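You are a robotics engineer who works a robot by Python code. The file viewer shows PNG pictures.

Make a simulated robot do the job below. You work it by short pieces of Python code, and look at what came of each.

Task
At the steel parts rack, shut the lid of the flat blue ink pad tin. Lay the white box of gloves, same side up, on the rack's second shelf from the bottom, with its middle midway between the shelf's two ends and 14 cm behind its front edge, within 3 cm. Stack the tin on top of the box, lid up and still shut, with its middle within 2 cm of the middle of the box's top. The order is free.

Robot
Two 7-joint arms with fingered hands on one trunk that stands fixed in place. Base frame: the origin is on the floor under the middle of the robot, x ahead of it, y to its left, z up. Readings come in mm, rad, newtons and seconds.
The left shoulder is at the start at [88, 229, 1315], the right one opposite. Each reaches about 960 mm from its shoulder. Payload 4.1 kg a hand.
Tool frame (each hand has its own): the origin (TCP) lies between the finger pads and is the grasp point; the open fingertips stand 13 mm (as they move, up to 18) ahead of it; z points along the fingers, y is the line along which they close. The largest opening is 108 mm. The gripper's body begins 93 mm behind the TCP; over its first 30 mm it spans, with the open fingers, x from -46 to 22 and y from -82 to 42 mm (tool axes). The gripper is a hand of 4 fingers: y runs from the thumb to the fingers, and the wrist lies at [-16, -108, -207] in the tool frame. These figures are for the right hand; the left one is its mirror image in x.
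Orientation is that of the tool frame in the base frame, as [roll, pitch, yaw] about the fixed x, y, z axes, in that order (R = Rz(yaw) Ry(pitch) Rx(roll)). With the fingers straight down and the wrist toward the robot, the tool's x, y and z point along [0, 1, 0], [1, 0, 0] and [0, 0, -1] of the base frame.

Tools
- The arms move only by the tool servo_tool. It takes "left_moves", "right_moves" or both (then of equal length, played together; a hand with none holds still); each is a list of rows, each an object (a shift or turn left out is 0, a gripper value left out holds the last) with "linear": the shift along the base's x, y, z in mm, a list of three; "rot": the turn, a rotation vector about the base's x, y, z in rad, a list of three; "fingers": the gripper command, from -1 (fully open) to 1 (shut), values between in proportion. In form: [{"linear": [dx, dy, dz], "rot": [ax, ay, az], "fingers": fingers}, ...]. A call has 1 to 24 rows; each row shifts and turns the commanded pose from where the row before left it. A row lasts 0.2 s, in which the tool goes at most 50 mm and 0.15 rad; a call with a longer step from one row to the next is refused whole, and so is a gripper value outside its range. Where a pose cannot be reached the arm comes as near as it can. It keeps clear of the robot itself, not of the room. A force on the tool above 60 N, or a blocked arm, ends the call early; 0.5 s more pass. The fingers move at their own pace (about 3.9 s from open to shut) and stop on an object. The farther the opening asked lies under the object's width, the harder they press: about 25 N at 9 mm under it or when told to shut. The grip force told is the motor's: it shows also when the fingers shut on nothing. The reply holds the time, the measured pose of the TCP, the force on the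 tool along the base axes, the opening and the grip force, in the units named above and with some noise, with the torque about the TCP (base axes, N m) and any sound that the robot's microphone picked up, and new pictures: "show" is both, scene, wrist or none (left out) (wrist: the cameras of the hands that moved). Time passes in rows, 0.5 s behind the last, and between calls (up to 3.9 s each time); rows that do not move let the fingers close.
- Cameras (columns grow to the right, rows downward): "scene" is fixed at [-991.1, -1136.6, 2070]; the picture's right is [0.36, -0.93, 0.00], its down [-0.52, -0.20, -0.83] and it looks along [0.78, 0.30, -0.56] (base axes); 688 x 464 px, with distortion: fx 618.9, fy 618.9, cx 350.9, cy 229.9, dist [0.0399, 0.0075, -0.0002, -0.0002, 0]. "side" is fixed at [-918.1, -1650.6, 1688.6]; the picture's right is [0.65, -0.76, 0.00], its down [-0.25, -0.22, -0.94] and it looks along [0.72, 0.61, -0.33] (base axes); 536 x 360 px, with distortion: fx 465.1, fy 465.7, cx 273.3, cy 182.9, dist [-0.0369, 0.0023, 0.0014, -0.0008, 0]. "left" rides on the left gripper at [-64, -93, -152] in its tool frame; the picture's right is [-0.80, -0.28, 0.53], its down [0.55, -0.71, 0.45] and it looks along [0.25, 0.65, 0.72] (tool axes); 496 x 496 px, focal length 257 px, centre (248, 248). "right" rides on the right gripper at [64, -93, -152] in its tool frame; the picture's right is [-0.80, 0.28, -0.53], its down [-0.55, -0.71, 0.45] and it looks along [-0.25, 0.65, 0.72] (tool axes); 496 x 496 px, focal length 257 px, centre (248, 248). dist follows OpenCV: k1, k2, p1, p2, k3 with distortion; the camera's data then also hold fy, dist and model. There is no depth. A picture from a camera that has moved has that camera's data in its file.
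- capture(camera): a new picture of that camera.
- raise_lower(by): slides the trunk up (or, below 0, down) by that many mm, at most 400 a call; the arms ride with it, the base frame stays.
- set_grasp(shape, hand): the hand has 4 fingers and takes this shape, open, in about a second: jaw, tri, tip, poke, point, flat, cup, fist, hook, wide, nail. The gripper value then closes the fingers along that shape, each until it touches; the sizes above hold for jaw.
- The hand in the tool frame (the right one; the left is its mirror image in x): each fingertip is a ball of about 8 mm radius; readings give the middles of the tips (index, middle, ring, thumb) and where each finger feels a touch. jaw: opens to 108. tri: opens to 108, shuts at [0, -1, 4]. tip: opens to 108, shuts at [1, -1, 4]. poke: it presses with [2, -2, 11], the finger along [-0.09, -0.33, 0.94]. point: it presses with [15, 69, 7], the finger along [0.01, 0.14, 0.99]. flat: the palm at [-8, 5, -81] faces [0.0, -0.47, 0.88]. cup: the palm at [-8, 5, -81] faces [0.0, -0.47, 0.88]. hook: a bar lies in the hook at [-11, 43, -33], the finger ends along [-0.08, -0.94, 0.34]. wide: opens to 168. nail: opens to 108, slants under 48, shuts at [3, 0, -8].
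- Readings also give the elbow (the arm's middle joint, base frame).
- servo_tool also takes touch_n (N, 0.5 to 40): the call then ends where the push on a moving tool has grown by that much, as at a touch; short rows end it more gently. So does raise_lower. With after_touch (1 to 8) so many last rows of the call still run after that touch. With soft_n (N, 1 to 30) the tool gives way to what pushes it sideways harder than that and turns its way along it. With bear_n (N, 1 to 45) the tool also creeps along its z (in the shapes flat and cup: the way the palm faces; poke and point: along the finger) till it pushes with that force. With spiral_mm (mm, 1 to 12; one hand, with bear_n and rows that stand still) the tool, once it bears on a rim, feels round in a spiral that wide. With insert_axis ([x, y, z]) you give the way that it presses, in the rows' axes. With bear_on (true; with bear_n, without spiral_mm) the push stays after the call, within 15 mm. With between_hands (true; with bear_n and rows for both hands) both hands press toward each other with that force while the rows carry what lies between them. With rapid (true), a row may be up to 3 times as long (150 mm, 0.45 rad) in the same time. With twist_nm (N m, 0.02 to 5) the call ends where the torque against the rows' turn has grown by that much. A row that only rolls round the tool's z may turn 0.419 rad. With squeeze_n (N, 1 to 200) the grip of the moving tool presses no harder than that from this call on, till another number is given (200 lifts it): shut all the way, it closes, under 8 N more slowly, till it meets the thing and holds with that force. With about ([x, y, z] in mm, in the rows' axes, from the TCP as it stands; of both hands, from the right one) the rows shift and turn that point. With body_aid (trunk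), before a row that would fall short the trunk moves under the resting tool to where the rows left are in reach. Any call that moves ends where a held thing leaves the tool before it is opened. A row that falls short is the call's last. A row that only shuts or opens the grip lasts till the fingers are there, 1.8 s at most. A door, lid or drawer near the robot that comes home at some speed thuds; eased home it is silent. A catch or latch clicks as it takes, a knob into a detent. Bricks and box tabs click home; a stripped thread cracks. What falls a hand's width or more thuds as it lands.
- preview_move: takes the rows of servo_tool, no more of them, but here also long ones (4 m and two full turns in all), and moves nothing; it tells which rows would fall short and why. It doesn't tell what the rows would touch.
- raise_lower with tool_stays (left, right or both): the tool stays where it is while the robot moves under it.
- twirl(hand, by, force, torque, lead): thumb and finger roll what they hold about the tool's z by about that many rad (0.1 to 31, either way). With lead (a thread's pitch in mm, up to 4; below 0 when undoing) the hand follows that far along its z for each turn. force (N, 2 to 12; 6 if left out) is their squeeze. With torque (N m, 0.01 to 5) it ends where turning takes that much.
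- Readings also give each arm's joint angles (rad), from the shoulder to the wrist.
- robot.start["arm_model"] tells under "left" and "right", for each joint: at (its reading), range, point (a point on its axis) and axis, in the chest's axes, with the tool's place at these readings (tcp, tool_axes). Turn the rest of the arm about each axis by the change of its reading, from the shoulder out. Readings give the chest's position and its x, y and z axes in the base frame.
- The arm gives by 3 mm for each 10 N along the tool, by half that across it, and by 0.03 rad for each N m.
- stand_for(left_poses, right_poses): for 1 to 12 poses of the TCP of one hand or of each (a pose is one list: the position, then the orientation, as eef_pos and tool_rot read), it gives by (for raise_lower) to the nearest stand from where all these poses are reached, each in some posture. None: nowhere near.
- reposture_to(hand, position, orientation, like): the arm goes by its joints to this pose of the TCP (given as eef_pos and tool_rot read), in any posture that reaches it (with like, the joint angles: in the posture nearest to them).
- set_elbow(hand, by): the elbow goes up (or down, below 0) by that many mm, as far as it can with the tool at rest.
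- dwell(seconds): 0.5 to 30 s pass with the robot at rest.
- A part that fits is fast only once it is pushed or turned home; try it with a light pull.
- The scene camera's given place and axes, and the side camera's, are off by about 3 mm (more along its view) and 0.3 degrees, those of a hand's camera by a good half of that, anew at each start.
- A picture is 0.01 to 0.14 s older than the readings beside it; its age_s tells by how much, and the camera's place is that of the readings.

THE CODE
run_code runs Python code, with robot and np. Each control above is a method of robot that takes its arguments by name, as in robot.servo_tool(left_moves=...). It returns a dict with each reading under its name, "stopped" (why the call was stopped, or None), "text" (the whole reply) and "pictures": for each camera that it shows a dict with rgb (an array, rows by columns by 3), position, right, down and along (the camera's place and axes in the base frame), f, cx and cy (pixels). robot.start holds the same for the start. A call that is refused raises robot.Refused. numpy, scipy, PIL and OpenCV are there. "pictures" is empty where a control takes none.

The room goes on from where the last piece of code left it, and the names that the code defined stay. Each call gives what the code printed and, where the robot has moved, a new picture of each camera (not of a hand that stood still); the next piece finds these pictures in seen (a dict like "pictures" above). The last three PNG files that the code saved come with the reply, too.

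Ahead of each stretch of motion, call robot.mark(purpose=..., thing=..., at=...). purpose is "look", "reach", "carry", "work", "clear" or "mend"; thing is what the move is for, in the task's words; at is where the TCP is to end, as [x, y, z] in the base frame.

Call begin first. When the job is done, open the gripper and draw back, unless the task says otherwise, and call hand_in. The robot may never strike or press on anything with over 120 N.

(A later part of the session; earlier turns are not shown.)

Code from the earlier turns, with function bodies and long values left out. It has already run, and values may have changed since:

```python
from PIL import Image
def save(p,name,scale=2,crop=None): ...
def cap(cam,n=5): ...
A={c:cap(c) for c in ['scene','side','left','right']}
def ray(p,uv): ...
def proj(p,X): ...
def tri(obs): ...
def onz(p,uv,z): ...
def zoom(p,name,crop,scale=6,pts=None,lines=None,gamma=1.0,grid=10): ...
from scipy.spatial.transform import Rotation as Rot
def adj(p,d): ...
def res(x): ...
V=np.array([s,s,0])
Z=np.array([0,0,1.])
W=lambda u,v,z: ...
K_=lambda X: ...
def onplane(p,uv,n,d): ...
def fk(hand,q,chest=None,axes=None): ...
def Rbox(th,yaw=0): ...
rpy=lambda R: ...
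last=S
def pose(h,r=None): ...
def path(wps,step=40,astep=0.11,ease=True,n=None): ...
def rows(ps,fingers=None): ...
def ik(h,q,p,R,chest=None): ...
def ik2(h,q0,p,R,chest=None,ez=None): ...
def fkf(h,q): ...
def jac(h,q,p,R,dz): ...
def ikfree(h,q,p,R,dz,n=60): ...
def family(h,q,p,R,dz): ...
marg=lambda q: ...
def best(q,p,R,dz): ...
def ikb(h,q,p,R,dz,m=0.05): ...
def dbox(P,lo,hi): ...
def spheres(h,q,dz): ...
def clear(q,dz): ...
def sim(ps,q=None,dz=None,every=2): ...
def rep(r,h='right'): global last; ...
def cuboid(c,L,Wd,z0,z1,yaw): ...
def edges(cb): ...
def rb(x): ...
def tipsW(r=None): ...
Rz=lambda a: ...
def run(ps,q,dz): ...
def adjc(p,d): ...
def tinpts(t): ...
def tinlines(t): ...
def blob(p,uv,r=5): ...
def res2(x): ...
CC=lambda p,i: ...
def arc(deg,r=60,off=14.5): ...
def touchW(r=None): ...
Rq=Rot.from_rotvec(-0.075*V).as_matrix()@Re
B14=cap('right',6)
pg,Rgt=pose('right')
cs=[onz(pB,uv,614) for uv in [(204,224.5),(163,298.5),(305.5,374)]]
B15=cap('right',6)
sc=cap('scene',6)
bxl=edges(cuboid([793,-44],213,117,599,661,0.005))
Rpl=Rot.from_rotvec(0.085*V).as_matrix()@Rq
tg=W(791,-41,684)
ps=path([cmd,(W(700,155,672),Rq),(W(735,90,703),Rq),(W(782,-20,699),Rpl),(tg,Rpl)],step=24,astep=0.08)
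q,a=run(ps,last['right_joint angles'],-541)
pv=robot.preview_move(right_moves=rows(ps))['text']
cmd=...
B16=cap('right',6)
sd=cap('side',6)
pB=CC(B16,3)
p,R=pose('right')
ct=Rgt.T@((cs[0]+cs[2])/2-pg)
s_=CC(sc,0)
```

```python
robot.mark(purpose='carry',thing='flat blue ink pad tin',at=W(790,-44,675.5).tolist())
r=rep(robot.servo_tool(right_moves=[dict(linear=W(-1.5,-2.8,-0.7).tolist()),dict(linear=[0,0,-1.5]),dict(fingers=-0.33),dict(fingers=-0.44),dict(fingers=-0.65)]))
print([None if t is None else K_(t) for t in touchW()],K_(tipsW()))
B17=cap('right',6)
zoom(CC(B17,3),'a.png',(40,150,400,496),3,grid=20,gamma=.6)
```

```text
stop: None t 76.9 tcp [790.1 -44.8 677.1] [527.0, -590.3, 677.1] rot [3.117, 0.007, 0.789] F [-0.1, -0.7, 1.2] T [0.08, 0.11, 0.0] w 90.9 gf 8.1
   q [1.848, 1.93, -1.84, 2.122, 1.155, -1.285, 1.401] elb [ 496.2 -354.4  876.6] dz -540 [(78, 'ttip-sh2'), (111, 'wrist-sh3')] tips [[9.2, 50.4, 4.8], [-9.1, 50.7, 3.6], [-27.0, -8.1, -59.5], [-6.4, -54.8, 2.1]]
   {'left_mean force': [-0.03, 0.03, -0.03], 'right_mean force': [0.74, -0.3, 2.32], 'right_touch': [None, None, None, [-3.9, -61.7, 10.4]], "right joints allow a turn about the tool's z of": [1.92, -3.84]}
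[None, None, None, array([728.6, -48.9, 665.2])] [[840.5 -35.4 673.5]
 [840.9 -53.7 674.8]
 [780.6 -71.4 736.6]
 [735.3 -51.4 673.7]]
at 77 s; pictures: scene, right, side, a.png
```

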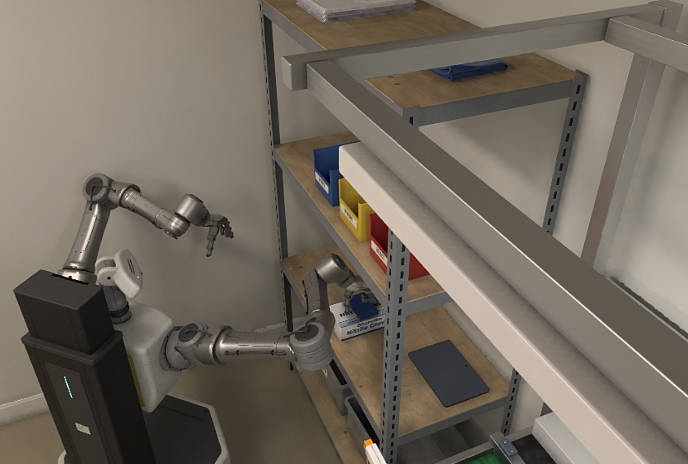

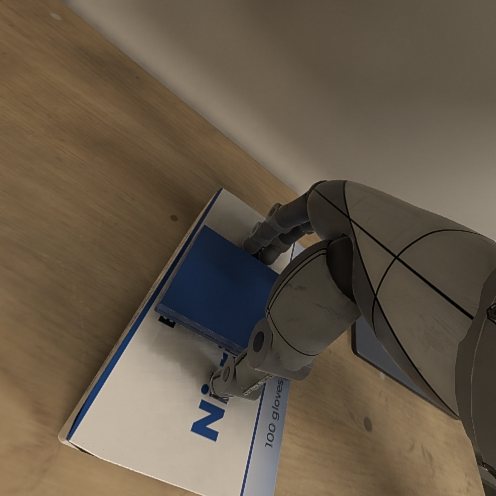

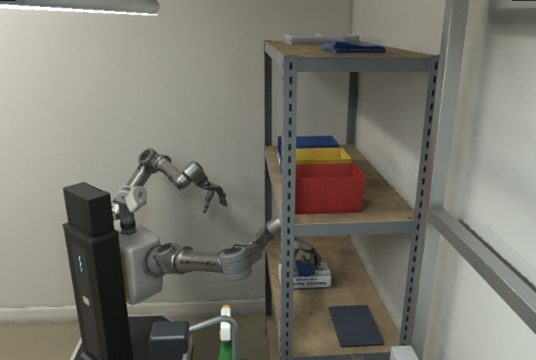

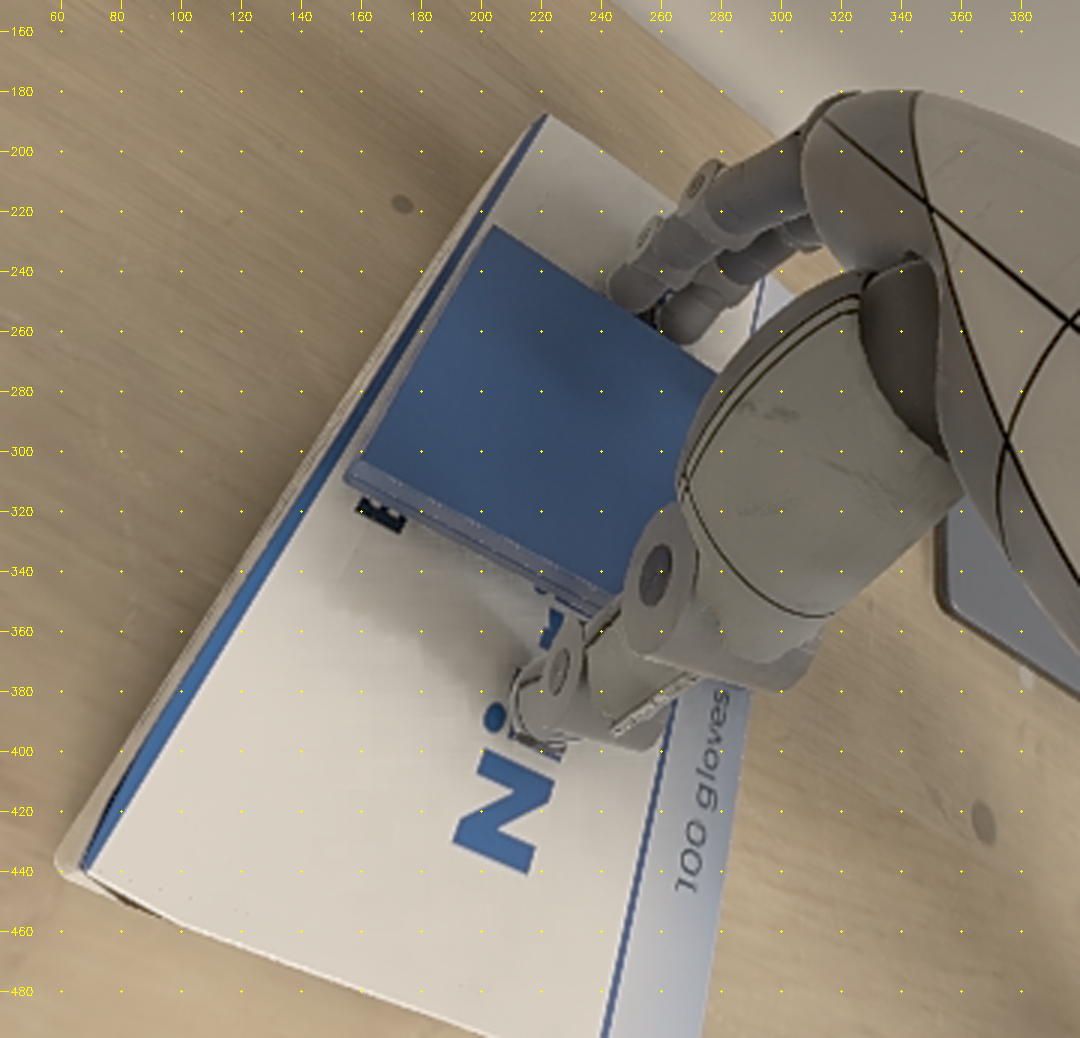

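```python
p,R=pose('right')
end=W(625,-20,775)
ps=path([(p,R),(p+Z*38,R),(W(735,-38,755),R),(end,R)],step=30)
q,a=run(ps,last['right_joint angles'],-541);print(a)
pv=robot.preview_move(right_moves=rows(ps))['text'];print(pv)
if pv.startswith('every') and a[0][0]>25:
    robot.mark(purpose='clear',thing='flat blue ink pad tin',at=end.tolist())
    rr=rows(ps,-1);rr[0].pop('fingers')
    r=rep(robot.servo_tool(right_moves=rr))
B18=cap('right',6);sc=cap('scene',6);sd=cap('side',6)
zoom(CC(B18,3),'a.png',(80,180,330,420),4,grid=20,gamma=.6)
zoom(CC(sc,0),'b.png',(315,280,405,350),10,grid=10,gamma=.7)
zoom(CC(sd,1),'c.png',(265,235,355,300),10,grid=10,gamma=.7)
```

```text
((42, 'wrist-sh3'), np.float64(0.0), np.float64(0.05), [490.0, -360.0, 869.0])
every row is in reach
right fingertips at the last pose, as now bent (base frame): [[472.0, -486.0, 771.0], [459.0, -498.0, 772.0], [403.0, -468.0, 834.0], [385.0, -422.0, 771.0]]
stop: None t 79.2 tcp [626.3 -20.  773.2] [428.7, -457.0, 773.2] rot [3.112, 0.007, 0.786] F [0.2, -0.1, -0.5] T [-0.01, 0.01, -0.01] w 105.1 gf 0.1
   q [2.042, 1.972, -1.508, 2.489, 1.487, -1.754, 1.609] elb [ 482.4 -365.   883.8] dz -540 [(104, 'wrist-sh3'), (128, 'elbow-postR')] tips [[8.8, 60.6, 3.8], [-9.9, 60.8, 3.9], [-27.0, -8.1, -59.5], [-7.7, -60.8, 1.7]]
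   {"right joints allow a turn about the tool's z of": [0.349, -4.363]}
at 79 s; pictures: scene, right, side, a.png, b.png, c.png
```

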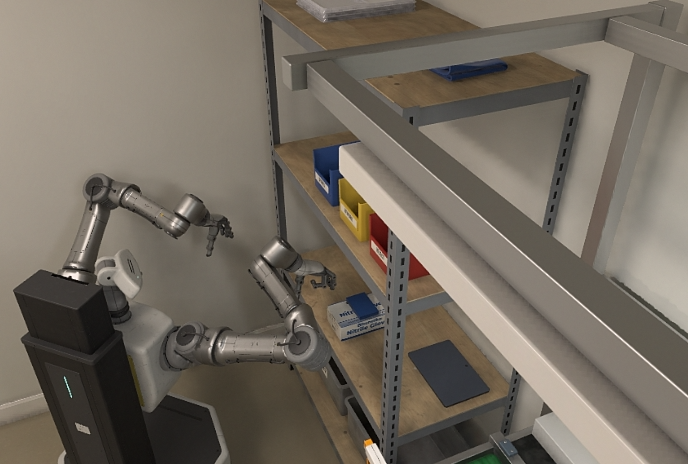

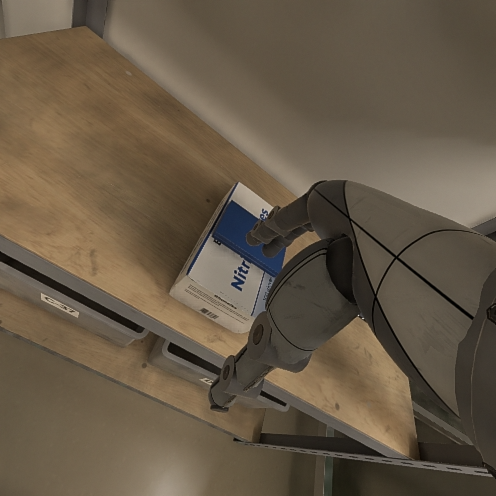

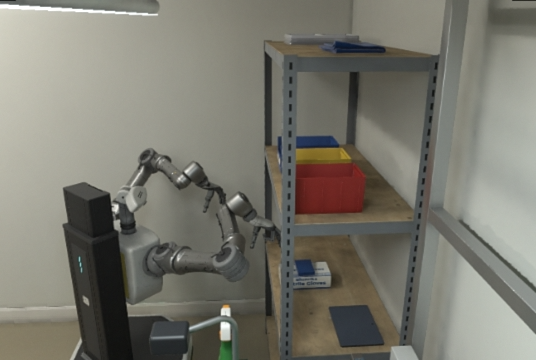

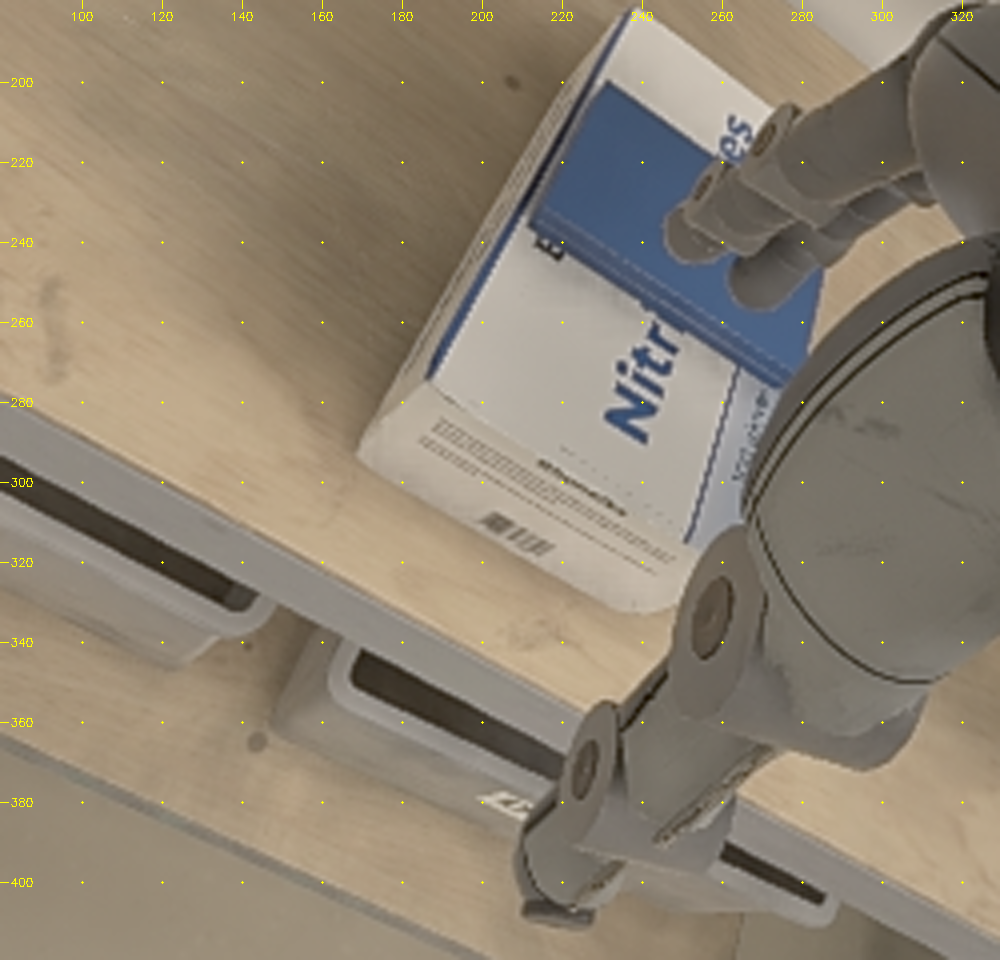

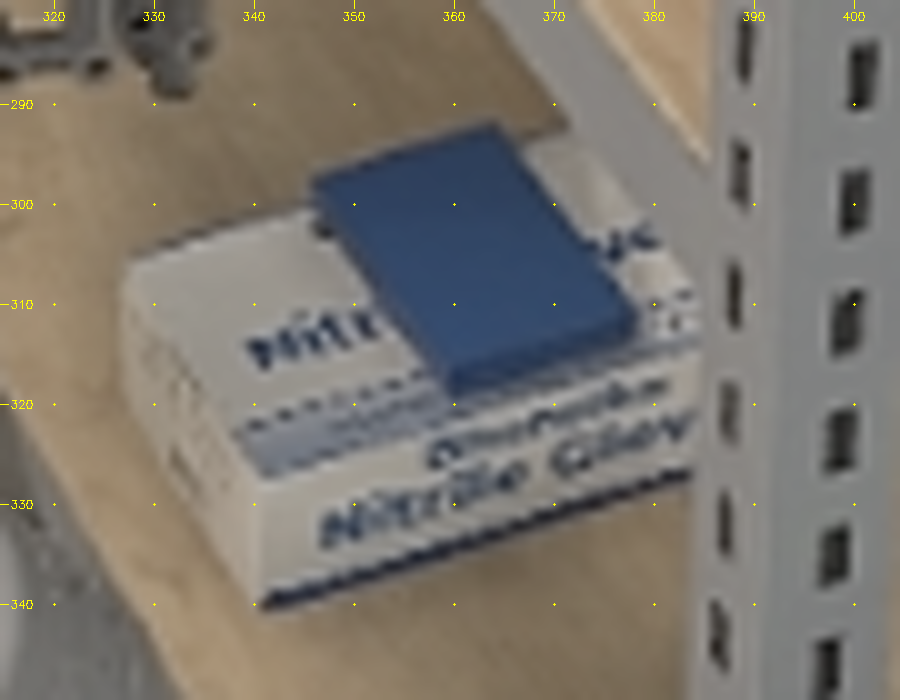

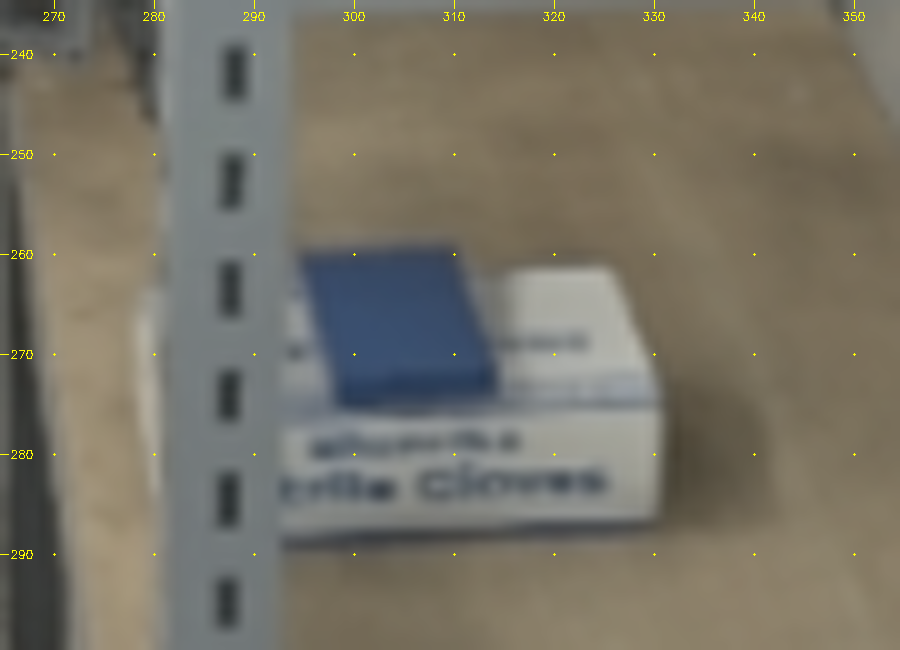

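```python
pB=CC(B18,3);s_=CC(sc,0)
print('shelf left',[K_(onz(pB,uv,599)) for uv in [(0,39),(70,28)]],'right',[K_(onz(pB,uv,599)) for uv in [(409,385),(418,455)]],'front',[K_(onz(pB,uv,599)) for uv in [(80,276.5),(227,356)]])
print('box top',[K_(onz(pB,uv,664)) for uv in [(186.5,274),(238,181.5)]],'bottom',[K_(onz(pB,uv,599)) for uv in [(168.5,293),(238,333.5)]])
print('tin hand cam',[K_(onz(pB,uv,678)) for uv in [(231,199.5),(214.5,232),(280,272)]])
print('tin scene',np.mean([K_(onz(s_,uv,678)) for uv in [(345.5,297.5),(364,291.5),(378.5,310.5),(359.5,316.5)]],0))
Image.fromarray(np.vstack([A['scene']['rgb'],sc['rgb']]).astype(np.uint8)).save('a.png')
```

```text
shelf left [array([901.3, 417.1, 599. ]), array([1044.9,  417.8,  599. ])] right [array([ 781.4, -516.2,  599. ]), array([ 661.3, -512.2,  599. ])] front [array([649.8, 105.5, 599. ]), array([ 651.4, -100.1,  599. ])]
box top [array([686.1,  10.1, 664. ]), array([892.1,  11.6, 664. ])] bottom [array([687. ,   9.8, 599. ]), array([ 687.4, -105.4,  599. ])]
tin hand cam [array([825.5,   9.2, 678. ]), array([752.6,   7.3, 678. ]), array([ 760.8, -101.8,  678. ])]
tin scene [790.25  -44.225 678.   ]
at 79 s; pictures: a.png
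```

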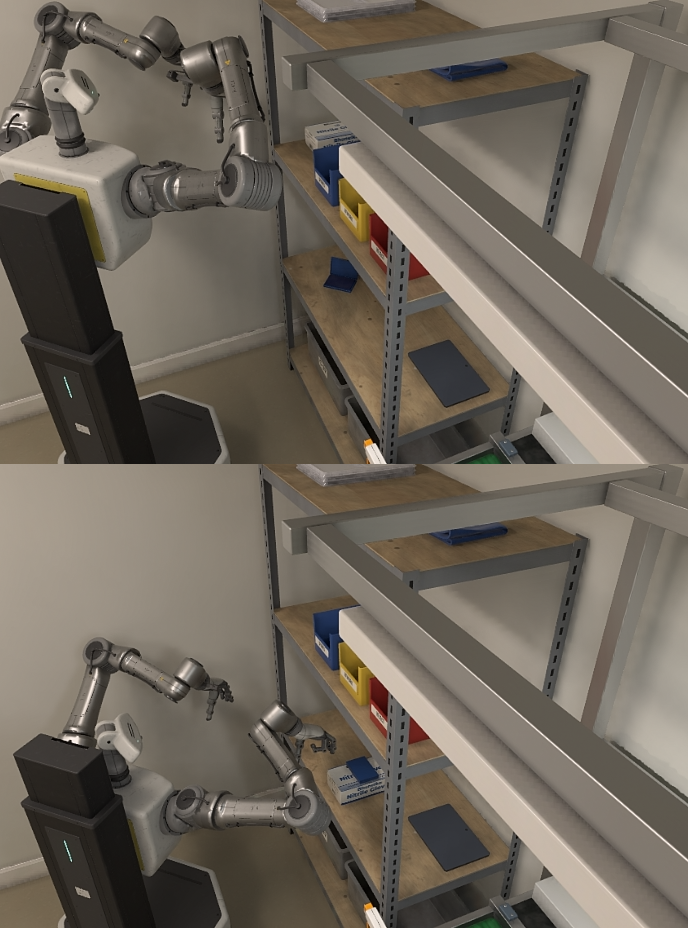

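Request:
hand_in()

```text
Handed in.
```

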